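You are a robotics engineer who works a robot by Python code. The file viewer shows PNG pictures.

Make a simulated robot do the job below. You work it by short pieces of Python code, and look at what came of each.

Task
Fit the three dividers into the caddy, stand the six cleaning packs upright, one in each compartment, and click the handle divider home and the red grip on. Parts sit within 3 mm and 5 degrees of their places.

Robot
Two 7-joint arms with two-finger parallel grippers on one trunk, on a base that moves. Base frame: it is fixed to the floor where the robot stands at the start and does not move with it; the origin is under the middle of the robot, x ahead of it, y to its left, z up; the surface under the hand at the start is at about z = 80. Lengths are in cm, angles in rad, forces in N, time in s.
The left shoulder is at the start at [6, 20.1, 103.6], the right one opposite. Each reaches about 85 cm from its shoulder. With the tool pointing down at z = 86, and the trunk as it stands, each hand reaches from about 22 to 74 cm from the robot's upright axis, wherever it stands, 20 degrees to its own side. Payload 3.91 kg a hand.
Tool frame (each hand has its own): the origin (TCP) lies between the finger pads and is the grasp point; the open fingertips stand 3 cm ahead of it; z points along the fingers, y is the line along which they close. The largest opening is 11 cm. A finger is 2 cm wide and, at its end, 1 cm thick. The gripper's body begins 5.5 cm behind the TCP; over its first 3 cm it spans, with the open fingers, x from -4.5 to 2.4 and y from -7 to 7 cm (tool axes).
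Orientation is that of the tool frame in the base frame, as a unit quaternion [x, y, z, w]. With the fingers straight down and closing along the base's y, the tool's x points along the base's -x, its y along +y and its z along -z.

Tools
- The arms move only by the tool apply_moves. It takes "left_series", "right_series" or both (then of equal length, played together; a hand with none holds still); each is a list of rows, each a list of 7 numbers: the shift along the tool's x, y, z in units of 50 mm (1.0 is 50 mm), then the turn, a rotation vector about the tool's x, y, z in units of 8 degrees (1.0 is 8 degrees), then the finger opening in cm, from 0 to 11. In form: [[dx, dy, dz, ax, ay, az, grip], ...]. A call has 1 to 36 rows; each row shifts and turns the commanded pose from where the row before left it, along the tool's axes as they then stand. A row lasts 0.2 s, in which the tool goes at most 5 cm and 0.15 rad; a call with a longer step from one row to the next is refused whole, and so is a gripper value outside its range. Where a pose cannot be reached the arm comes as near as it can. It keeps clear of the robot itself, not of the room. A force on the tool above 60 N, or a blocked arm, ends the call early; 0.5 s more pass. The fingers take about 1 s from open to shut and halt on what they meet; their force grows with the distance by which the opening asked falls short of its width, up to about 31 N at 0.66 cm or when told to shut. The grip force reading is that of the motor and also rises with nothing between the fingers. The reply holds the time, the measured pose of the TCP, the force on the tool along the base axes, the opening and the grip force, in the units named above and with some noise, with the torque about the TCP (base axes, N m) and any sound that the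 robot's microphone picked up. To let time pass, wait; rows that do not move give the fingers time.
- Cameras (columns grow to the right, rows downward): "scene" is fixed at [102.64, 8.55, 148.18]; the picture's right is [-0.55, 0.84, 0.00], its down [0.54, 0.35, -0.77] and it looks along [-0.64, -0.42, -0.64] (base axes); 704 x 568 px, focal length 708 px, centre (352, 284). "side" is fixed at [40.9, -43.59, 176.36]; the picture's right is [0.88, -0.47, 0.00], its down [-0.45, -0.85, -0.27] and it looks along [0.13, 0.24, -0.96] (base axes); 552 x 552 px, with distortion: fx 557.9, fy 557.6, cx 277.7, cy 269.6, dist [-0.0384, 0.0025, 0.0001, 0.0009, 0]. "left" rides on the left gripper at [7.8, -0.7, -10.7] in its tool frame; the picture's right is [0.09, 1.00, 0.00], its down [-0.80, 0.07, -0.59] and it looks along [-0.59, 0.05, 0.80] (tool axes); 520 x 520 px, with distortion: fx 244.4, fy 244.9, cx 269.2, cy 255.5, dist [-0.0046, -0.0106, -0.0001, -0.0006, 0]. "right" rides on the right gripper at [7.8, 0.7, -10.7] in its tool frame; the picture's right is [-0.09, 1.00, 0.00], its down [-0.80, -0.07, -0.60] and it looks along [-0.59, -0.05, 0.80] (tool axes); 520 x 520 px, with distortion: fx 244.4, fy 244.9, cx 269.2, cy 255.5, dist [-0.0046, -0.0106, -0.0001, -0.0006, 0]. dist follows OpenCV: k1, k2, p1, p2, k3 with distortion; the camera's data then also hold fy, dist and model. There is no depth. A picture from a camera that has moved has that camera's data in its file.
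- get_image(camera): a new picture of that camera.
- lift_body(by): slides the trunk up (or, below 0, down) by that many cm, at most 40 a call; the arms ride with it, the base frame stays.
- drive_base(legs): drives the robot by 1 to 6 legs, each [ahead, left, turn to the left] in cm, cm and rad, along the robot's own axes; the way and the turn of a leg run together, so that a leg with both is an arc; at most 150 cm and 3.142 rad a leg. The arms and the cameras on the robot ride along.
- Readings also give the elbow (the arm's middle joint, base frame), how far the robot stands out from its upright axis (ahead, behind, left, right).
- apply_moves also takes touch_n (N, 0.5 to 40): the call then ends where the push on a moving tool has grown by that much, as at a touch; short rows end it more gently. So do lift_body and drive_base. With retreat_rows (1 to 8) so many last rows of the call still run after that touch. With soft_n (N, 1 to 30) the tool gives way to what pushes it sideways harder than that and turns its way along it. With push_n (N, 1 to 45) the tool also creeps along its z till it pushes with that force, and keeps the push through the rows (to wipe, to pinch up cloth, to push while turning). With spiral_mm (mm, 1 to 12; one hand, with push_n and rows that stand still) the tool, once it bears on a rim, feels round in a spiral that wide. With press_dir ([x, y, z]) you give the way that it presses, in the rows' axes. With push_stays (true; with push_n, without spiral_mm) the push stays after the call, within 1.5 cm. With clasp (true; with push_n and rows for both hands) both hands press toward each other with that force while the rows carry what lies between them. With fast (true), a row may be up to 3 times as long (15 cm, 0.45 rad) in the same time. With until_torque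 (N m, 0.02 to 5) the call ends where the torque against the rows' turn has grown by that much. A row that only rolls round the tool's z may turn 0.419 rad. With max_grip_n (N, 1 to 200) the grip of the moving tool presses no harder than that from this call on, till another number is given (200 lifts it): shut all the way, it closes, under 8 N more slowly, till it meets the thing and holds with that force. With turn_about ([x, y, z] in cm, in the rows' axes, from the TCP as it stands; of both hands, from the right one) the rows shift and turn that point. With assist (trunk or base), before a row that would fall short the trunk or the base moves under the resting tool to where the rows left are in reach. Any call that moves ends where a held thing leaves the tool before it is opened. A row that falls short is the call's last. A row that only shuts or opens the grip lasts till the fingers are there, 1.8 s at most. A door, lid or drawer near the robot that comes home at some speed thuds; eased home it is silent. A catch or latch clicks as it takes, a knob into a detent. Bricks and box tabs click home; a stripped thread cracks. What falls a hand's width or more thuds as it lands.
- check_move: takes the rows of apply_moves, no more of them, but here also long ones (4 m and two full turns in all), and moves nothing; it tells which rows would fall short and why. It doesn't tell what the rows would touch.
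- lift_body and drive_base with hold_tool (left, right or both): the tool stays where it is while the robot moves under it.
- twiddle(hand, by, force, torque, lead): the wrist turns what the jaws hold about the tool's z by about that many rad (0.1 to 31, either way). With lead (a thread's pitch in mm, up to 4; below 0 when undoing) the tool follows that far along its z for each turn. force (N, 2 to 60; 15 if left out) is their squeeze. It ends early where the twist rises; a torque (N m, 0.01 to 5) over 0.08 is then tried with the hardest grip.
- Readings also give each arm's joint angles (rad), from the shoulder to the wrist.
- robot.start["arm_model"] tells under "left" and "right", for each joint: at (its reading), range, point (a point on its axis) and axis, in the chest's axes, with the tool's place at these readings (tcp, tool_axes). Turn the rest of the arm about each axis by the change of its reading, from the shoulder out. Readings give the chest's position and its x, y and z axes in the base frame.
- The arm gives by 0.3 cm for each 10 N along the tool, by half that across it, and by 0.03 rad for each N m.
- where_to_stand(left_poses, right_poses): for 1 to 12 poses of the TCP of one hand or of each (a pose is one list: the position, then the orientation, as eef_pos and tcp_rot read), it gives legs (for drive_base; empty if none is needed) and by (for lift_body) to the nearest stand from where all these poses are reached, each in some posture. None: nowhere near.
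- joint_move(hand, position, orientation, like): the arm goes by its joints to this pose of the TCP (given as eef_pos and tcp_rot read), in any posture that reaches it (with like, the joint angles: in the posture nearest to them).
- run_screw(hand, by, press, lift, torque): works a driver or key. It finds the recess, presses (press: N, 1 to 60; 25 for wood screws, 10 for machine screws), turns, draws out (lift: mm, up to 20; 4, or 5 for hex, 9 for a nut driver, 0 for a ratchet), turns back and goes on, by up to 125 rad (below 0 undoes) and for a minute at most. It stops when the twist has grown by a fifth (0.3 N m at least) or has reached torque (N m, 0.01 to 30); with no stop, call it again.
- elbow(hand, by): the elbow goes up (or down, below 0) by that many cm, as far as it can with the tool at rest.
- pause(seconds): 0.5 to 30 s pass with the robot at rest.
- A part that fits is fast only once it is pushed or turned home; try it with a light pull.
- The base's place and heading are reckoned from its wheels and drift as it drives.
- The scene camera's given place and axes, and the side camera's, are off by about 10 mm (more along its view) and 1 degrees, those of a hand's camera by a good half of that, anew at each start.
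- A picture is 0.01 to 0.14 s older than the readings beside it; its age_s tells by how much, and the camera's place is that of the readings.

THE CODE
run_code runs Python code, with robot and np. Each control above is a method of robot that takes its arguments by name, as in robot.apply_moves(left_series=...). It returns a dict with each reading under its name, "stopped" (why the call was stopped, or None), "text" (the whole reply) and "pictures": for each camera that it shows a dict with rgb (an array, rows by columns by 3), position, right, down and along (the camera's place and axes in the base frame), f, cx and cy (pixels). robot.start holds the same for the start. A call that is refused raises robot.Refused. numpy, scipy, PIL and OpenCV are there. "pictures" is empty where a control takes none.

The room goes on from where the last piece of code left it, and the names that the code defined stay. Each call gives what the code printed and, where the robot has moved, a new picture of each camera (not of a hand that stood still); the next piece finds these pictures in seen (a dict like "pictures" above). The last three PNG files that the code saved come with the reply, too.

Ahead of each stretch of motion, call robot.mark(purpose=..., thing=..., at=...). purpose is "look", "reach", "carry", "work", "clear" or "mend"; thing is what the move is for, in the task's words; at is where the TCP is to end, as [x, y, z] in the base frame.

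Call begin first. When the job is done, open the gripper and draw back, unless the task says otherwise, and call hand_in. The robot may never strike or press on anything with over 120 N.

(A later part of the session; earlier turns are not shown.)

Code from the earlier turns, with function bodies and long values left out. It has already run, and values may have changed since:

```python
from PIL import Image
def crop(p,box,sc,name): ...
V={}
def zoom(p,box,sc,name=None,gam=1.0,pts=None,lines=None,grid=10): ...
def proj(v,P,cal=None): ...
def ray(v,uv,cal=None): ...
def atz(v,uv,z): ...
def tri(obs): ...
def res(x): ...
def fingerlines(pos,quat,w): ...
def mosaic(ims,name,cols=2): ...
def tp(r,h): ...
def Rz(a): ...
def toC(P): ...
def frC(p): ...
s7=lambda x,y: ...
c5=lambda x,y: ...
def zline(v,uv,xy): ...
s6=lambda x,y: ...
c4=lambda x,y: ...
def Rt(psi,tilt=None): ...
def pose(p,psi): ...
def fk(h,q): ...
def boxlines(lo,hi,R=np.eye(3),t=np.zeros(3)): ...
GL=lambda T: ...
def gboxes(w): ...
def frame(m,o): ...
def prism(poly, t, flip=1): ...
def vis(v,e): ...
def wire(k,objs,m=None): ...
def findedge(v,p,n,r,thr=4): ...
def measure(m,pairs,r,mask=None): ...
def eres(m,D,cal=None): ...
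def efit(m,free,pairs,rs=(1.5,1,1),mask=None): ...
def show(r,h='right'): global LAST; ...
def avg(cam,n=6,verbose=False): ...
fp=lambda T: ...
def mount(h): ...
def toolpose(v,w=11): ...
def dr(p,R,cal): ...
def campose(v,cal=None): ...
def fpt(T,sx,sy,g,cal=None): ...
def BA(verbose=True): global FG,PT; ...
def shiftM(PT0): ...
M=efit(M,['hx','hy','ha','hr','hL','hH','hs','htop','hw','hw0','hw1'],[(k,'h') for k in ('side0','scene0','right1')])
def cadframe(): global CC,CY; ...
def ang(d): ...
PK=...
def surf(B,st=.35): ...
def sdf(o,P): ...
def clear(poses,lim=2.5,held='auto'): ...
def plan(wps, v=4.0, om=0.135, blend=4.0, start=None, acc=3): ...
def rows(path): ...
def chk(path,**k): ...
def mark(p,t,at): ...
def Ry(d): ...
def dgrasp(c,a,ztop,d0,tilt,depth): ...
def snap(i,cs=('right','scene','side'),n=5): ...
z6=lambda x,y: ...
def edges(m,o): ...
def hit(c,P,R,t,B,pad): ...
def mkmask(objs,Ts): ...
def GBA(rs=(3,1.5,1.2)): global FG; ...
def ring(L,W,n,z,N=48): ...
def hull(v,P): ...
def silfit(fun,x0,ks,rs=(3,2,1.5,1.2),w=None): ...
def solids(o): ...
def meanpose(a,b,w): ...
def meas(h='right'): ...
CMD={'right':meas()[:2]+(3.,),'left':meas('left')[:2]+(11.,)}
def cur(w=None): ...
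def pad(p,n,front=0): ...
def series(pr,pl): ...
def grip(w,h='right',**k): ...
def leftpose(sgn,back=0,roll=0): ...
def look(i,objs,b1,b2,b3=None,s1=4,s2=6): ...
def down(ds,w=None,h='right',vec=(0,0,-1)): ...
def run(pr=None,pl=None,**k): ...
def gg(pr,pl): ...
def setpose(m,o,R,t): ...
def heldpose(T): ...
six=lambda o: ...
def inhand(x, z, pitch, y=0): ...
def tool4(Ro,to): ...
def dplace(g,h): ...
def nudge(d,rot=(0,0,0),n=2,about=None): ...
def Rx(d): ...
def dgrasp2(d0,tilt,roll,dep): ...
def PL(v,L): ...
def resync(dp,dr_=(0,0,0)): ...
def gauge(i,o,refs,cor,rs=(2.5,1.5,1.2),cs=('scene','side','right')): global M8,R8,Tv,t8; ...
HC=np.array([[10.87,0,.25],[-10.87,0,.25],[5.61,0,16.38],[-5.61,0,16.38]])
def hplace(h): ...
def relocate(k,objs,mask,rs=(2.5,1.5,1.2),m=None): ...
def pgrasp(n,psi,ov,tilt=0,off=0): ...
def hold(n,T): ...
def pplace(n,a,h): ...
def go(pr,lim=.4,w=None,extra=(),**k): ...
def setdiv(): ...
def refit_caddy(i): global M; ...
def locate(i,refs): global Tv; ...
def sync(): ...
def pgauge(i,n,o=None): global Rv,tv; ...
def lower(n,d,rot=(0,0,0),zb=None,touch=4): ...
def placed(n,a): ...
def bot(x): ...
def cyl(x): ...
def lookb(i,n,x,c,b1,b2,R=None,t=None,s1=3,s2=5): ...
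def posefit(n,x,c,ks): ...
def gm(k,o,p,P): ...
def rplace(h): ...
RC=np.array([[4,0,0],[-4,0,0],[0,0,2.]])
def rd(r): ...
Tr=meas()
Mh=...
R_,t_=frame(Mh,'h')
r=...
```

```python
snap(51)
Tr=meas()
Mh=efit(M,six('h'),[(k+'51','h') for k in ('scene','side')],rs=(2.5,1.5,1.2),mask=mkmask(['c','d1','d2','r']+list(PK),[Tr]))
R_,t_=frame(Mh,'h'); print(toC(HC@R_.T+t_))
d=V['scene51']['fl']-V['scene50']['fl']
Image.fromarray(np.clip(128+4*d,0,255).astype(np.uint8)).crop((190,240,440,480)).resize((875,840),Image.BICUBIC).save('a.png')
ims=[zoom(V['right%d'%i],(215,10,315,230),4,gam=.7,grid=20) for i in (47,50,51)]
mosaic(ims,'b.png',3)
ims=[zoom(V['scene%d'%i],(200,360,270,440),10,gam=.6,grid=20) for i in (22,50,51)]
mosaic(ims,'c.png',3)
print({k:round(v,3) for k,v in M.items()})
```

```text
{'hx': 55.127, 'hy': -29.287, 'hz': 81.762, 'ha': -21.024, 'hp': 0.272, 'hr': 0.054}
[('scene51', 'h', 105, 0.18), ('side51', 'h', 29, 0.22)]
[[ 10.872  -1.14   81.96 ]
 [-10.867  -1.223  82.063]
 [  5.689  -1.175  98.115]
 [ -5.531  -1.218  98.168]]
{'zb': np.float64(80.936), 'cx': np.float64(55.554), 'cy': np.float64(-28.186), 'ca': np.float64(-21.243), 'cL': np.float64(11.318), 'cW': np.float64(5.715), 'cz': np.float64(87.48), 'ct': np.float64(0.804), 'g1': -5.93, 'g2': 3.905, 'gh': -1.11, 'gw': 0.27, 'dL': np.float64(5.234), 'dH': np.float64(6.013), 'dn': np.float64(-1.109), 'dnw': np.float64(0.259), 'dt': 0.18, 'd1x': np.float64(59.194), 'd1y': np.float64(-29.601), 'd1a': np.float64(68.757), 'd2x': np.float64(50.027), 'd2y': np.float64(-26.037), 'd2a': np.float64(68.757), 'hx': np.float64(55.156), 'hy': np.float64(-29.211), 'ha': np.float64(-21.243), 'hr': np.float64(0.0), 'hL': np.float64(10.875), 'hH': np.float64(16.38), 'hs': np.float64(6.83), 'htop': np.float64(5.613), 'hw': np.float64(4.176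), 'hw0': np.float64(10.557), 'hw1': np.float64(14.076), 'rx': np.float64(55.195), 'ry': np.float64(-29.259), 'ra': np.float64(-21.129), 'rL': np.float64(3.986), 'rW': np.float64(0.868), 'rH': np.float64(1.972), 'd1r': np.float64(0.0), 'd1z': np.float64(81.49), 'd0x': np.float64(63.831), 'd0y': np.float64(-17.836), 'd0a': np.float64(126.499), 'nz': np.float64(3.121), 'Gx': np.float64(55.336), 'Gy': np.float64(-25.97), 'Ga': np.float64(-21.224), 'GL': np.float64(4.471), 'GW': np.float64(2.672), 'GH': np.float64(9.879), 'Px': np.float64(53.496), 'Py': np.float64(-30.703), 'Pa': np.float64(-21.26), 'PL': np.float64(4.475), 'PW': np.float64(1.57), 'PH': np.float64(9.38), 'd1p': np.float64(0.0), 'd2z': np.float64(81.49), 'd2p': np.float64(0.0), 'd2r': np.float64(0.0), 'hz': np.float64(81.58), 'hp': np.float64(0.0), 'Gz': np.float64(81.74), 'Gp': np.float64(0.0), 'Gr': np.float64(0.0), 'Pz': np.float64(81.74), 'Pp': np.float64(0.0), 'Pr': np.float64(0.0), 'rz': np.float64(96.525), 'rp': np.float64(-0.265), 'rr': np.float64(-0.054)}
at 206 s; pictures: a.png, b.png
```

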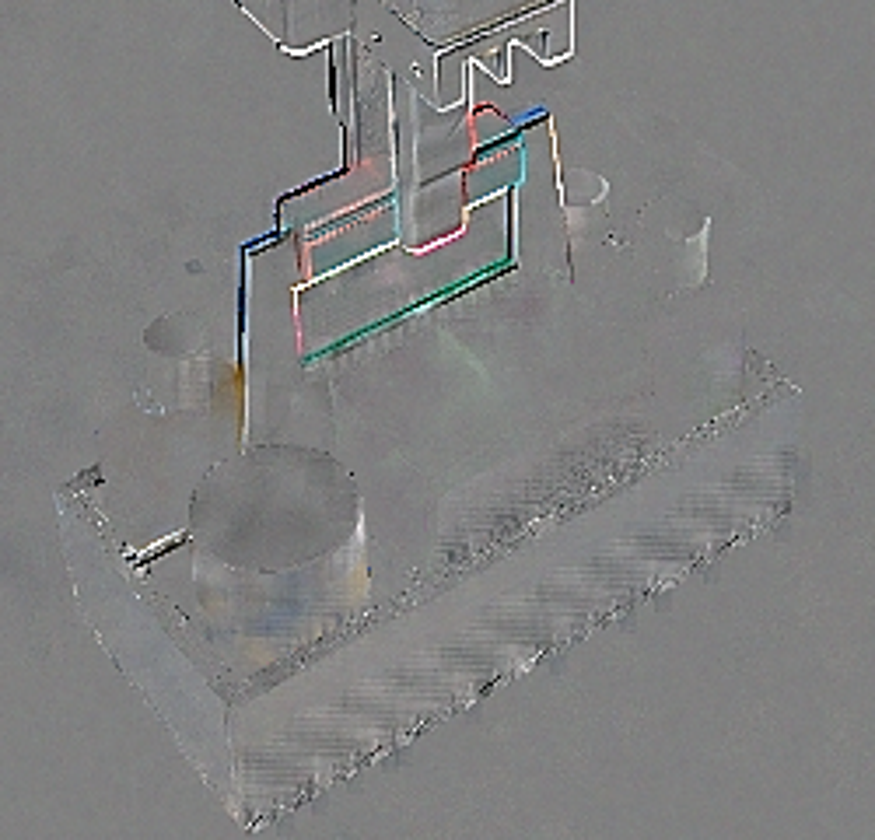

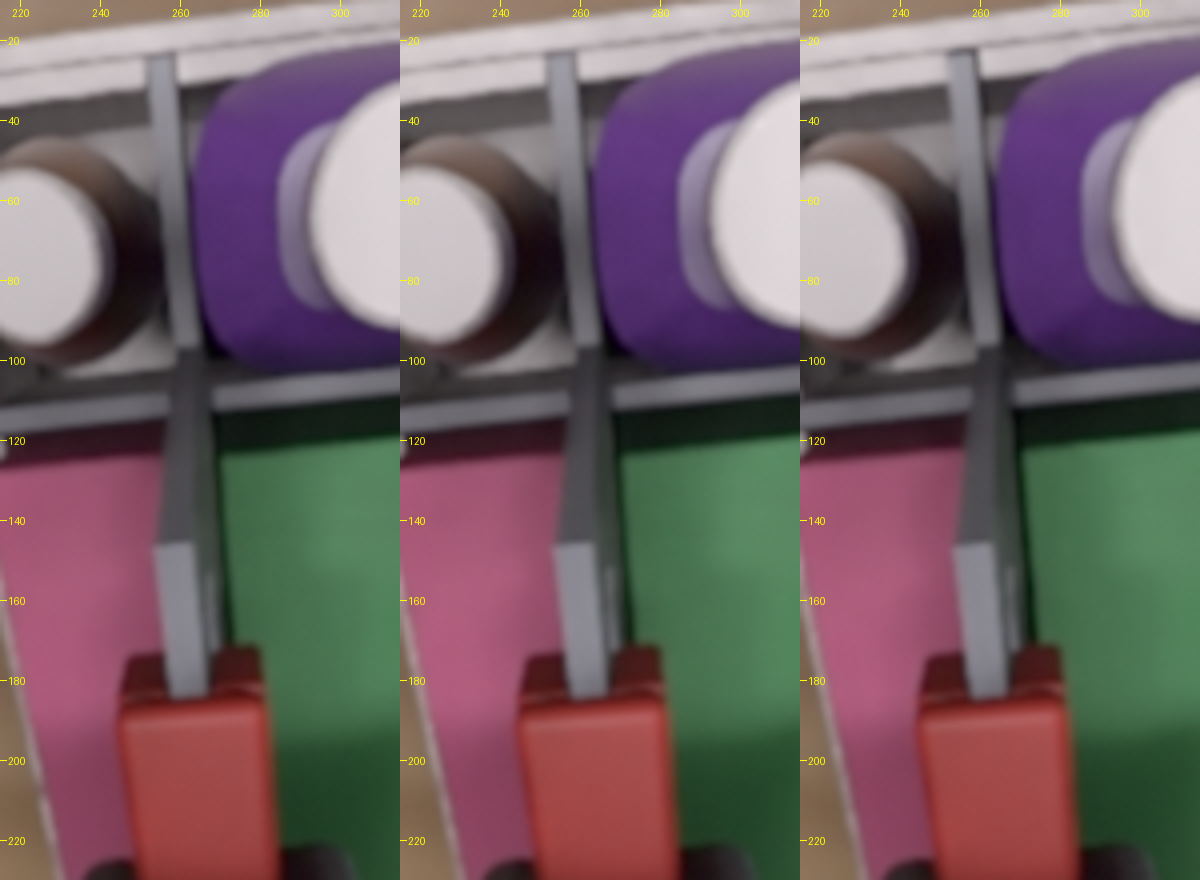

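```python
p0=CMD['right'][0].copy()
mark('mend','handle divider',p0+[0,0,3])
r=run(down([0.3,0.5,0.5,0.5,0.5,0.4,0.3],vec=(0,0,1)),touch_n=3.5); rd(r)
assert not r['stopped'] and 'pop' not in r['text']
mark('work','handle divider',[55.1,-29.1,99.7])
r=run(down([0.3,0.5,0.5,0.5,0.45,0.35,0.25,0.2,0.15,0.15,0.15,0.12,0.1,0.08,0,0,0]),touch_n=30); rd(r)
snap(52)
Tr=meas()
Mh=efit(M,six('h'),[(k+'52','h') for k in ('scene','side')],rs=(2.5,1.5,1.2),mask=mkmask(['c','d1','d2','r']+list(PK),[Tr]))
R_,t_=frame(Mh,'h'); print(toC(HC@R_.T+t_))
```

```text
t 208.1 pos [55.2, -29.12, 102.56] psi -21.32 z [ 0.007 -0.007 -1.   ] F [-0.6, -1.0, -1.6] T [-0.04, -0.03, 0.0] w 1.71 30.7 q [0.581, 0.14, -0.178, 1.862, -0.295, 0.909, 0.272] stop None
  | right joints allow a turn about the tool's z of: [2.793, -3.316]
  | stops so far: 1, the hardest at 65 N
   right meas [ 55.206 -29.176 102.621] err [ 0.143 -0.076 -0.163] [-0.1   -0.055 -0.075]
['right_ft_force: [-0.6, -1.0, -1.6]', 'right_torque: [-0.04, -0.03, 0.0]'] None [ 55.063 -29.1   102.784]
t 211.7 pos [55.21, -29.12, 99.56] psi -21.32 z [ 0.007 -0.005 -1.   ] F [-2.1, -0.2, 16.7] T [0.03, 0.06, -0.04] w 1.71 31.0 q [0.6, 0.206, -0.192, 1.89, -0.29, 0.812, 0.264] stop None
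  | right_mean force: [-2.94, 0.04, 17.09]
  | right joints allow a turn about the tool's z of: [3.84, -3.491]
  | heard: snap
  | stops so far: 1, the hardest at 65 N
   right meas [ 55.162 -29.232  99.551] err [ 0.099 -0.132  0.568] [-0.1   -0.124  0.006]
['right_ft_force: [-2.1, -0.2, 16.7]', 'right_mean force: [-2.94, 0.04, 17.09]', 'right_torque: [0.03, 0.06, -0.04]', 'heard: snap'] None [ 55.063 -29.1    98.984]
{'hx': 55.1, 'hy': -29.198, 'hz': 81.634, 'ha': -21.055, 'hp': 0.213, 'hr': 0.071}
[('scene52', 'h', 118, 0.18), ('side52', 'h', 29, 0.23)]
[[ 10.814  -1.073  81.843]
 [-10.926  -1.144  81.924]
 [  5.614  -1.11   97.993]
 [ -5.606  -1.146  98.034]]
at 212 s; pictures: scene, left, side
```

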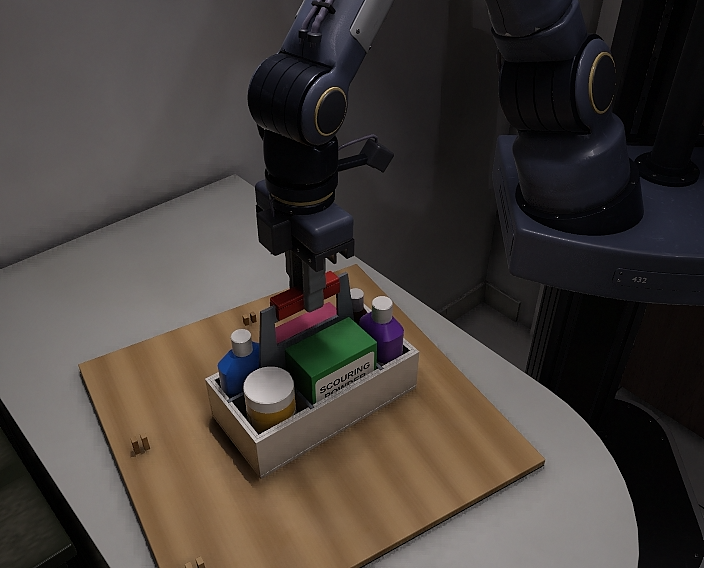

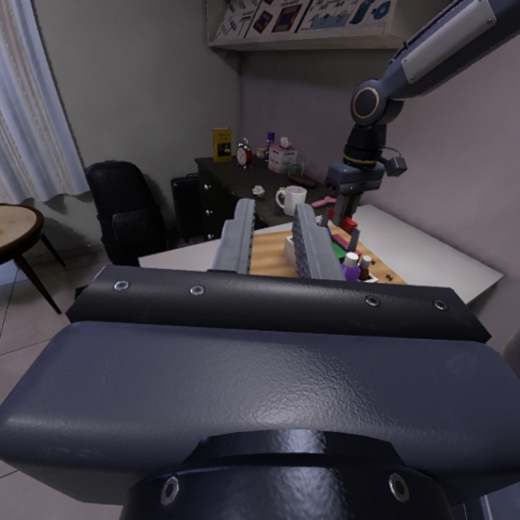

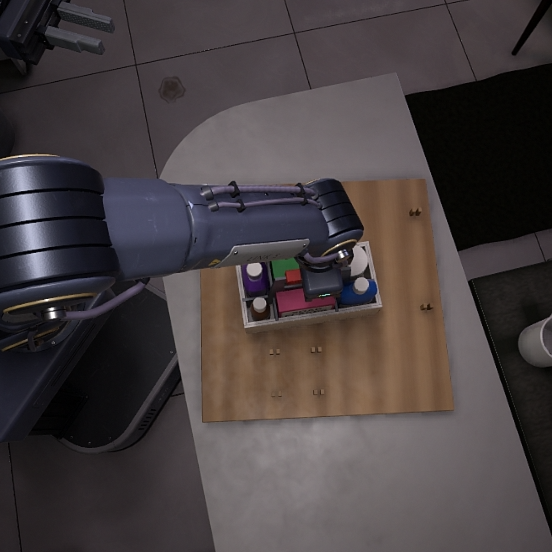

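```python
mark('work','handle divider and red grip',[55.1,-29.1,99.7])
r=run(down([0.15,0.2,0.16,0.11,0.075,0,0,0],vec=(-0.02,0.0,1))); rd(r)
```

```text
t 213.4 pos [55.21, -29.11, 99.57] psi -21.32 z [ 0.007 -0.005 -1.   ] F [0.8, -1.5, -1.6] T [-0.05, -0.04, -0.02] w 1.71 30.9 q [0.597, 0.199, -0.192, 1.895, -0.291, 0.812, 0.267] stop None
  | right_mean force: [0.76, -1.02, -0.94]
  | right joints allow a turn about the tool's z of: [3.84, -3.316]
  | stops so far: 1, the hardest at 65 N
   right meas [ 55.16  -29.225  99.559] err [ 0.111 -0.125 -0.119] [-0.095 -0.11   0.013]
['right_ft_force: [0.8, -1.5, -1.6]', 'right_mean force: [0.76, -1.02, -0.94]', 'right_torque: [-0.05, -0.04, -0.02]'] None [ 55.049 -29.1    99.679]
at 213 s; pictures: scene, left, side
```

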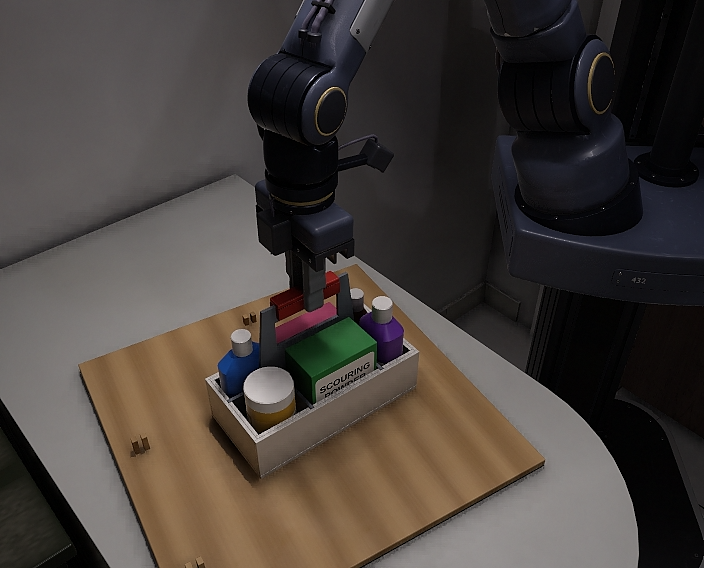

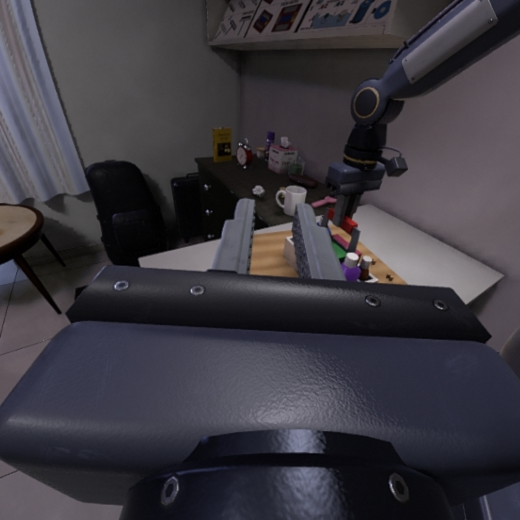

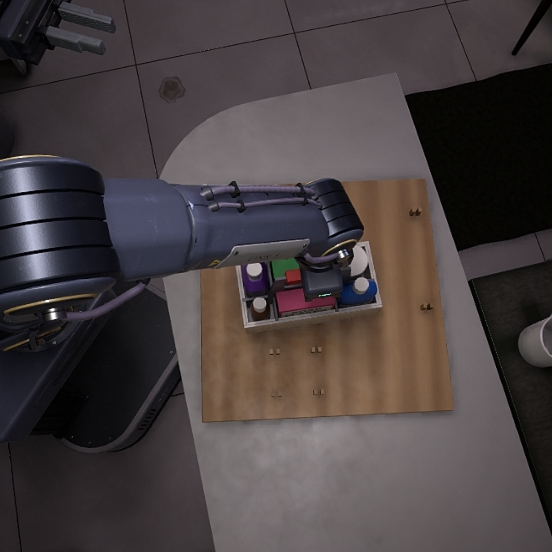

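```python
p,R,g=CMD['right']
end=p+np.array([-7,0,14.])
mark('clear','red grip',end)
p1=p-[0,0,0.08]
r=run([CMD['right'],(p1,R,g),(p1,R,4.5)]); rd(r)
assert 'pop' not in r['text'] and r['right_grip_width']>3.5
pr=plan([(p+[0,0,8],R,4.5),(end,R,4.5)],start=CMD['right'],v=3.5)
t=robot.check_move(right_series=rows(pr))['text']; print(t)
assert t=='every row is in reach'
r=run(pr); rd(r)
snap(53)
zoom(V['scene53'],(190,250,440,485),4,'a.png',gam=.6,grid=20)
zoom(V['side53'],(220,225,400,345),6,'b.png',gam=.7,grid=20)
```

```text
t 214.3 pos [55.2, -29.3, 99.48] psi -21.32 z [ 0.005 -0.007 -1.   ] F [-0.3, 0.6, 0.6] T [-0.02, -0.03, -0.02] w 4.52 0.1 q [0.599, 0.202, -0.194, 1.892, -0.29, 0.812, 0.264] stop None
  | right joints allow a turn about the tool's z of: [3.84, -3.316]
  | stops so far: 1, the hardest at 65 N
   right meas [ 55.158 -29.222  99.46 ] err [ 0.109 -0.122 -0.138] [-0.12   0.019 -0.07 ]
['right_ft_force: [-0.3, 0.6, 0.6]', 'right_torque: [-0.02, -0.03, -0.02]'] None [ 55.049 -29.1    99.599]
every row is in reach
t 216.3 pos [48.18, -29.16, 113.58] psi -21.32 z [ 0.007 -0.007 -1.   ] F [-0.3, -0.6, -0.5] T [0.01, 0.0, 0.03] w 4.52 0.1 q [0.524, -0.218, -0.145, 1.894, -0.325, 1.246, 0.274] stop None
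  | right joints allow a turn about the tool's z of: [2.793, -4.014]
  | stops so far: 1, the hardest at 65 N
   right meas [ 48.126 -29.165 113.632] err [ 0.077 -0.065 -0.047] [-0.133 -0.05   0.023]
['right_ft_force: [-0.3, -0.6, -0.5]', 'right_torque: [0.01, 0.0, 0.03]'] None [ 48.049 -29.1   113.679]
at 216 s; pictures: scene, right, side, a.png, b.png
```

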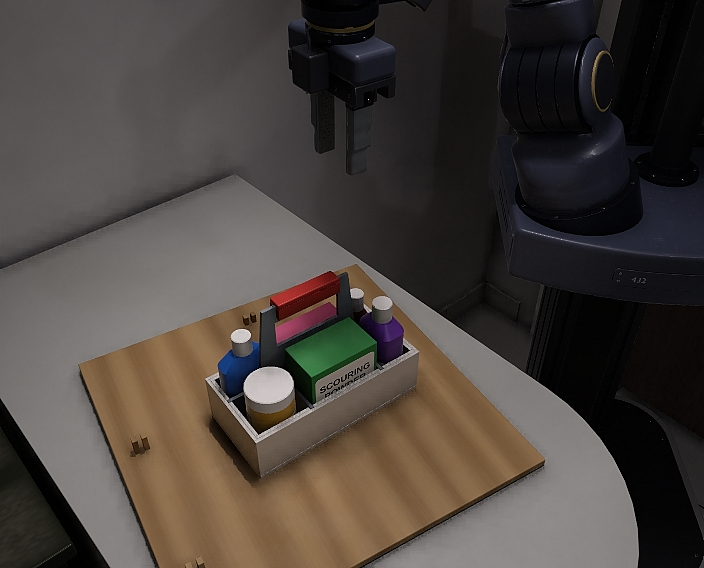

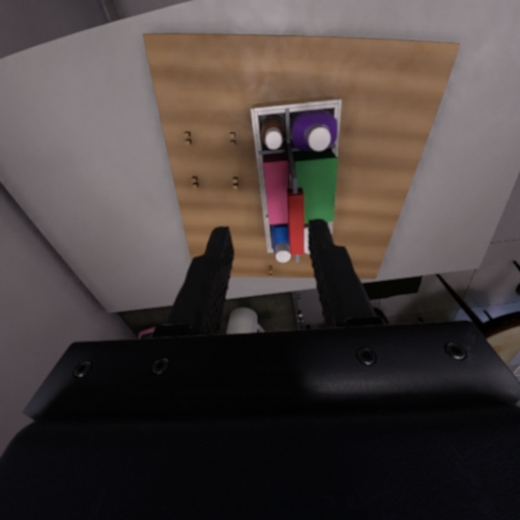

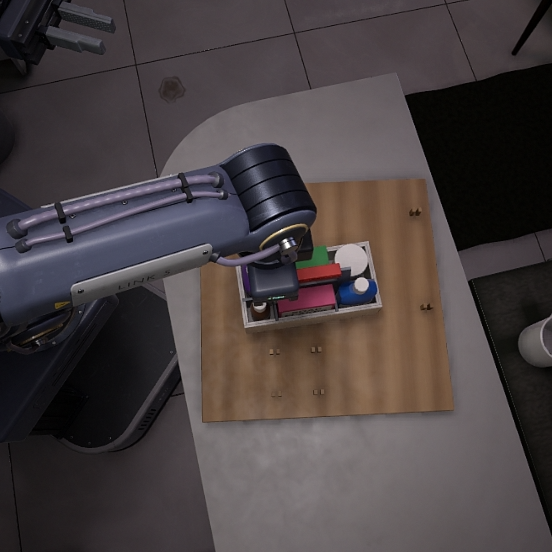

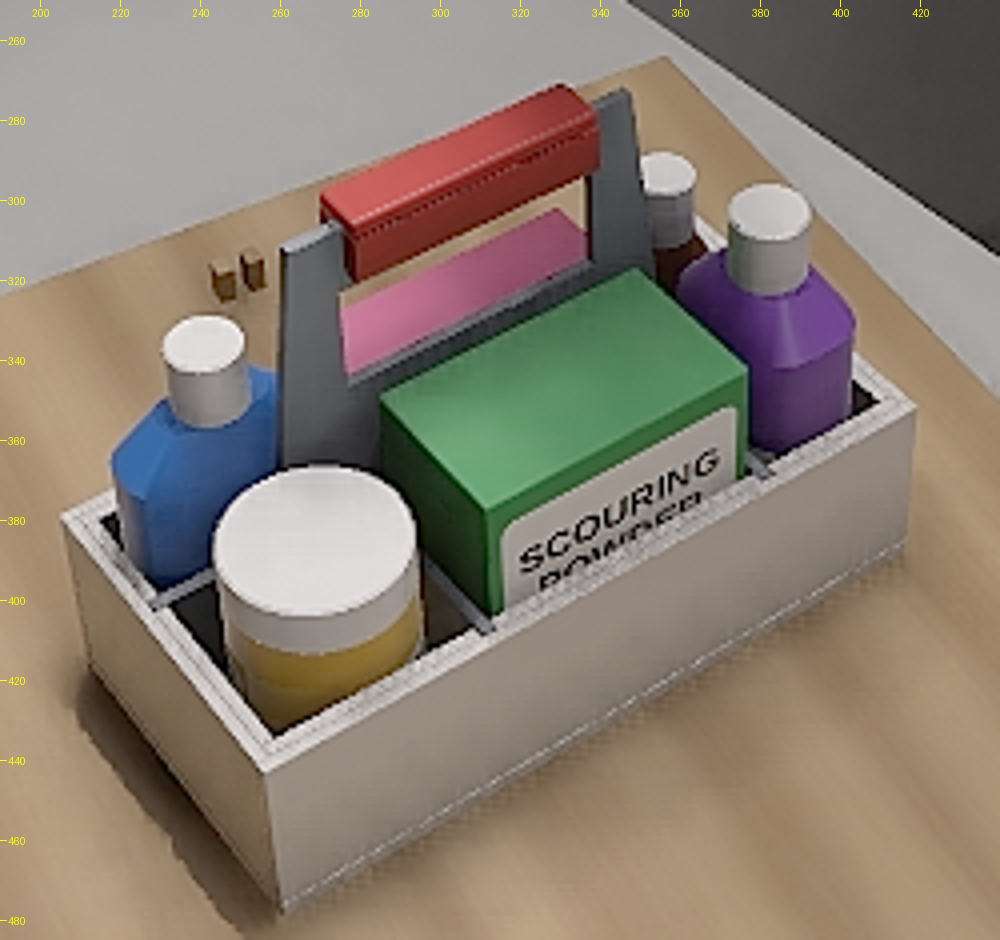

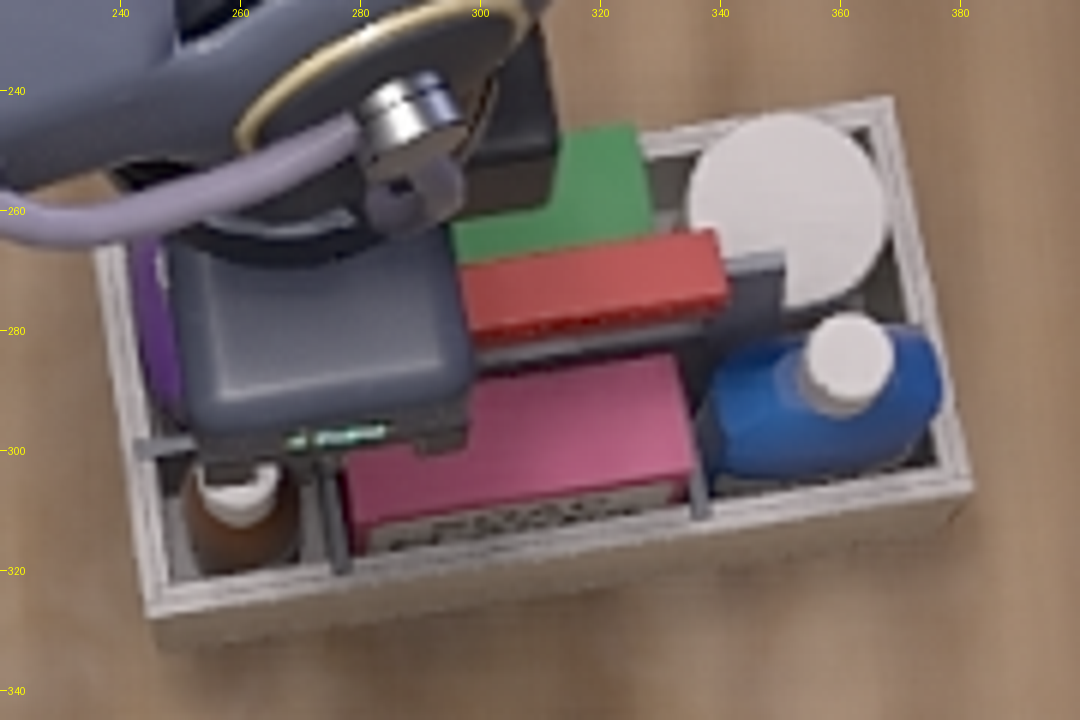

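```python
Tr=meas()
Mh=efit(M,six('h'),[(k+'53','h') for k in ('scene','side')],rs=(2.5,1.5,1.2),mask=mkmask(['c','d1','d2','r']+list(PK),[Tr]))
R_,t_=frame(Mh,'h'); print(toC(HC@R_.T+t_))
Mr=efit(M,six('r'),[(k+'53','r') for k in ('scene','side')],rs=(2.5,1.5,1.2),mask=mkmask(['c'],[Tr]))
R_,t_=frame(Mr,'r'); print(toC(RC@R_.T+t_))
d=V['scene53']['fl']-V['scene41']['fl']
Image.fromarray(np.clip(128+3*d,0,255).astype(np.uint8)).crop((190,240,440,480)).resize((875,840),Image.BICUBIC).save('a.png')
zoom(V['right53'],(230,85,360,275),5,'b.png',gam=.7,grid=20)
```

```text
{'hx': 55.066, 'hy': -29.203, 'hz': 81.623, 'ha': -21.171, 'hp': 0.291, 'hr': 0.037}
[('scene53', 'h', 122, 0.14), ('side53', 'h', 23, 0.11)]
[[ 10.784  -1.111  81.818]
 [-10.955  -1.138  81.929]
 [  5.606  -1.128  97.975]
 [ -5.613  -1.142  98.032]]
{'rx': 55.163, 'ry': -29.211, 'rz': 96.513, 'ra': -21.484, 'rp': -0.527, 'rr': 0.182}
[('scene53', 'r', 66, 0.15), ('side53', 'r', 27, 0.19)]
[[ 4.007 -1.114 96.55 ]
 [-3.993 -1.08  96.476]
 [-0.011 -1.103 98.513]]
at 216 s; pictures: a.png, b.png
```

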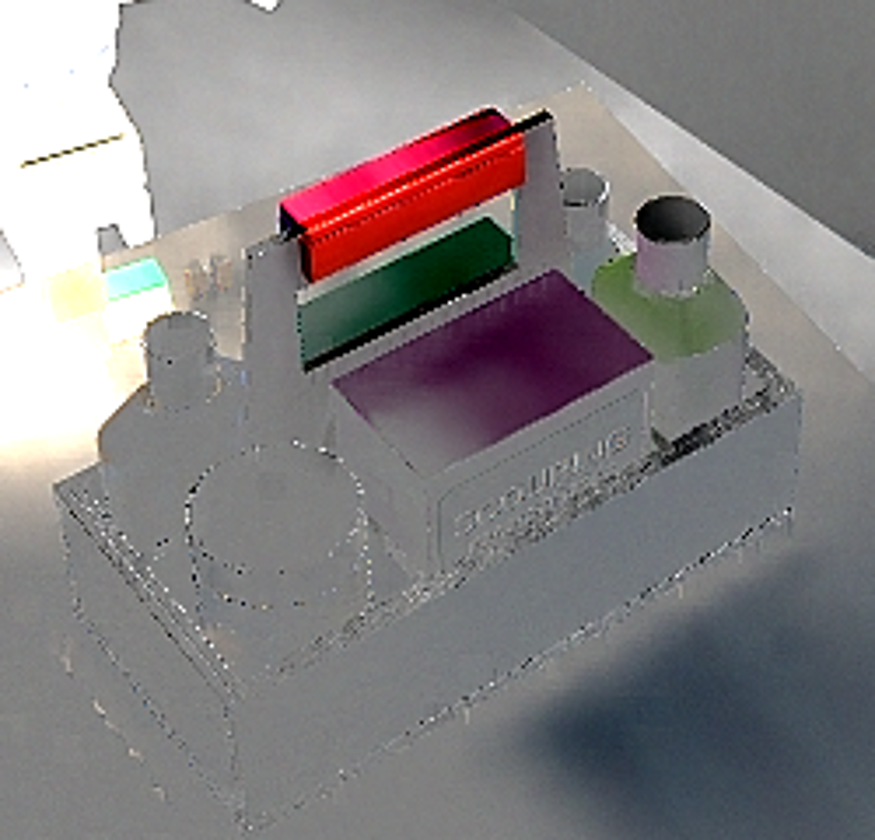

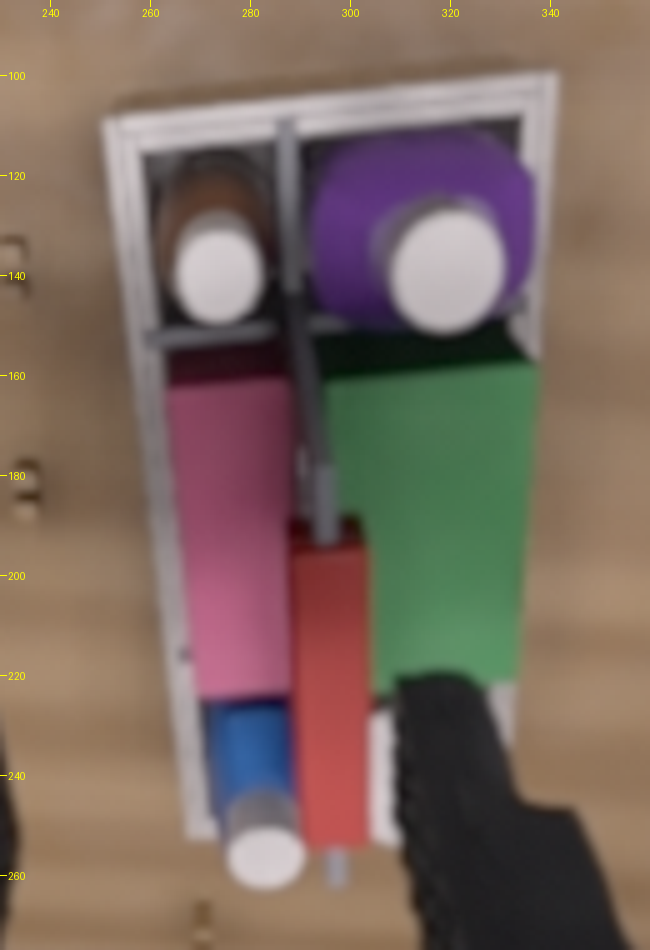

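Request:
hand_in()

```text
Handed in.
```

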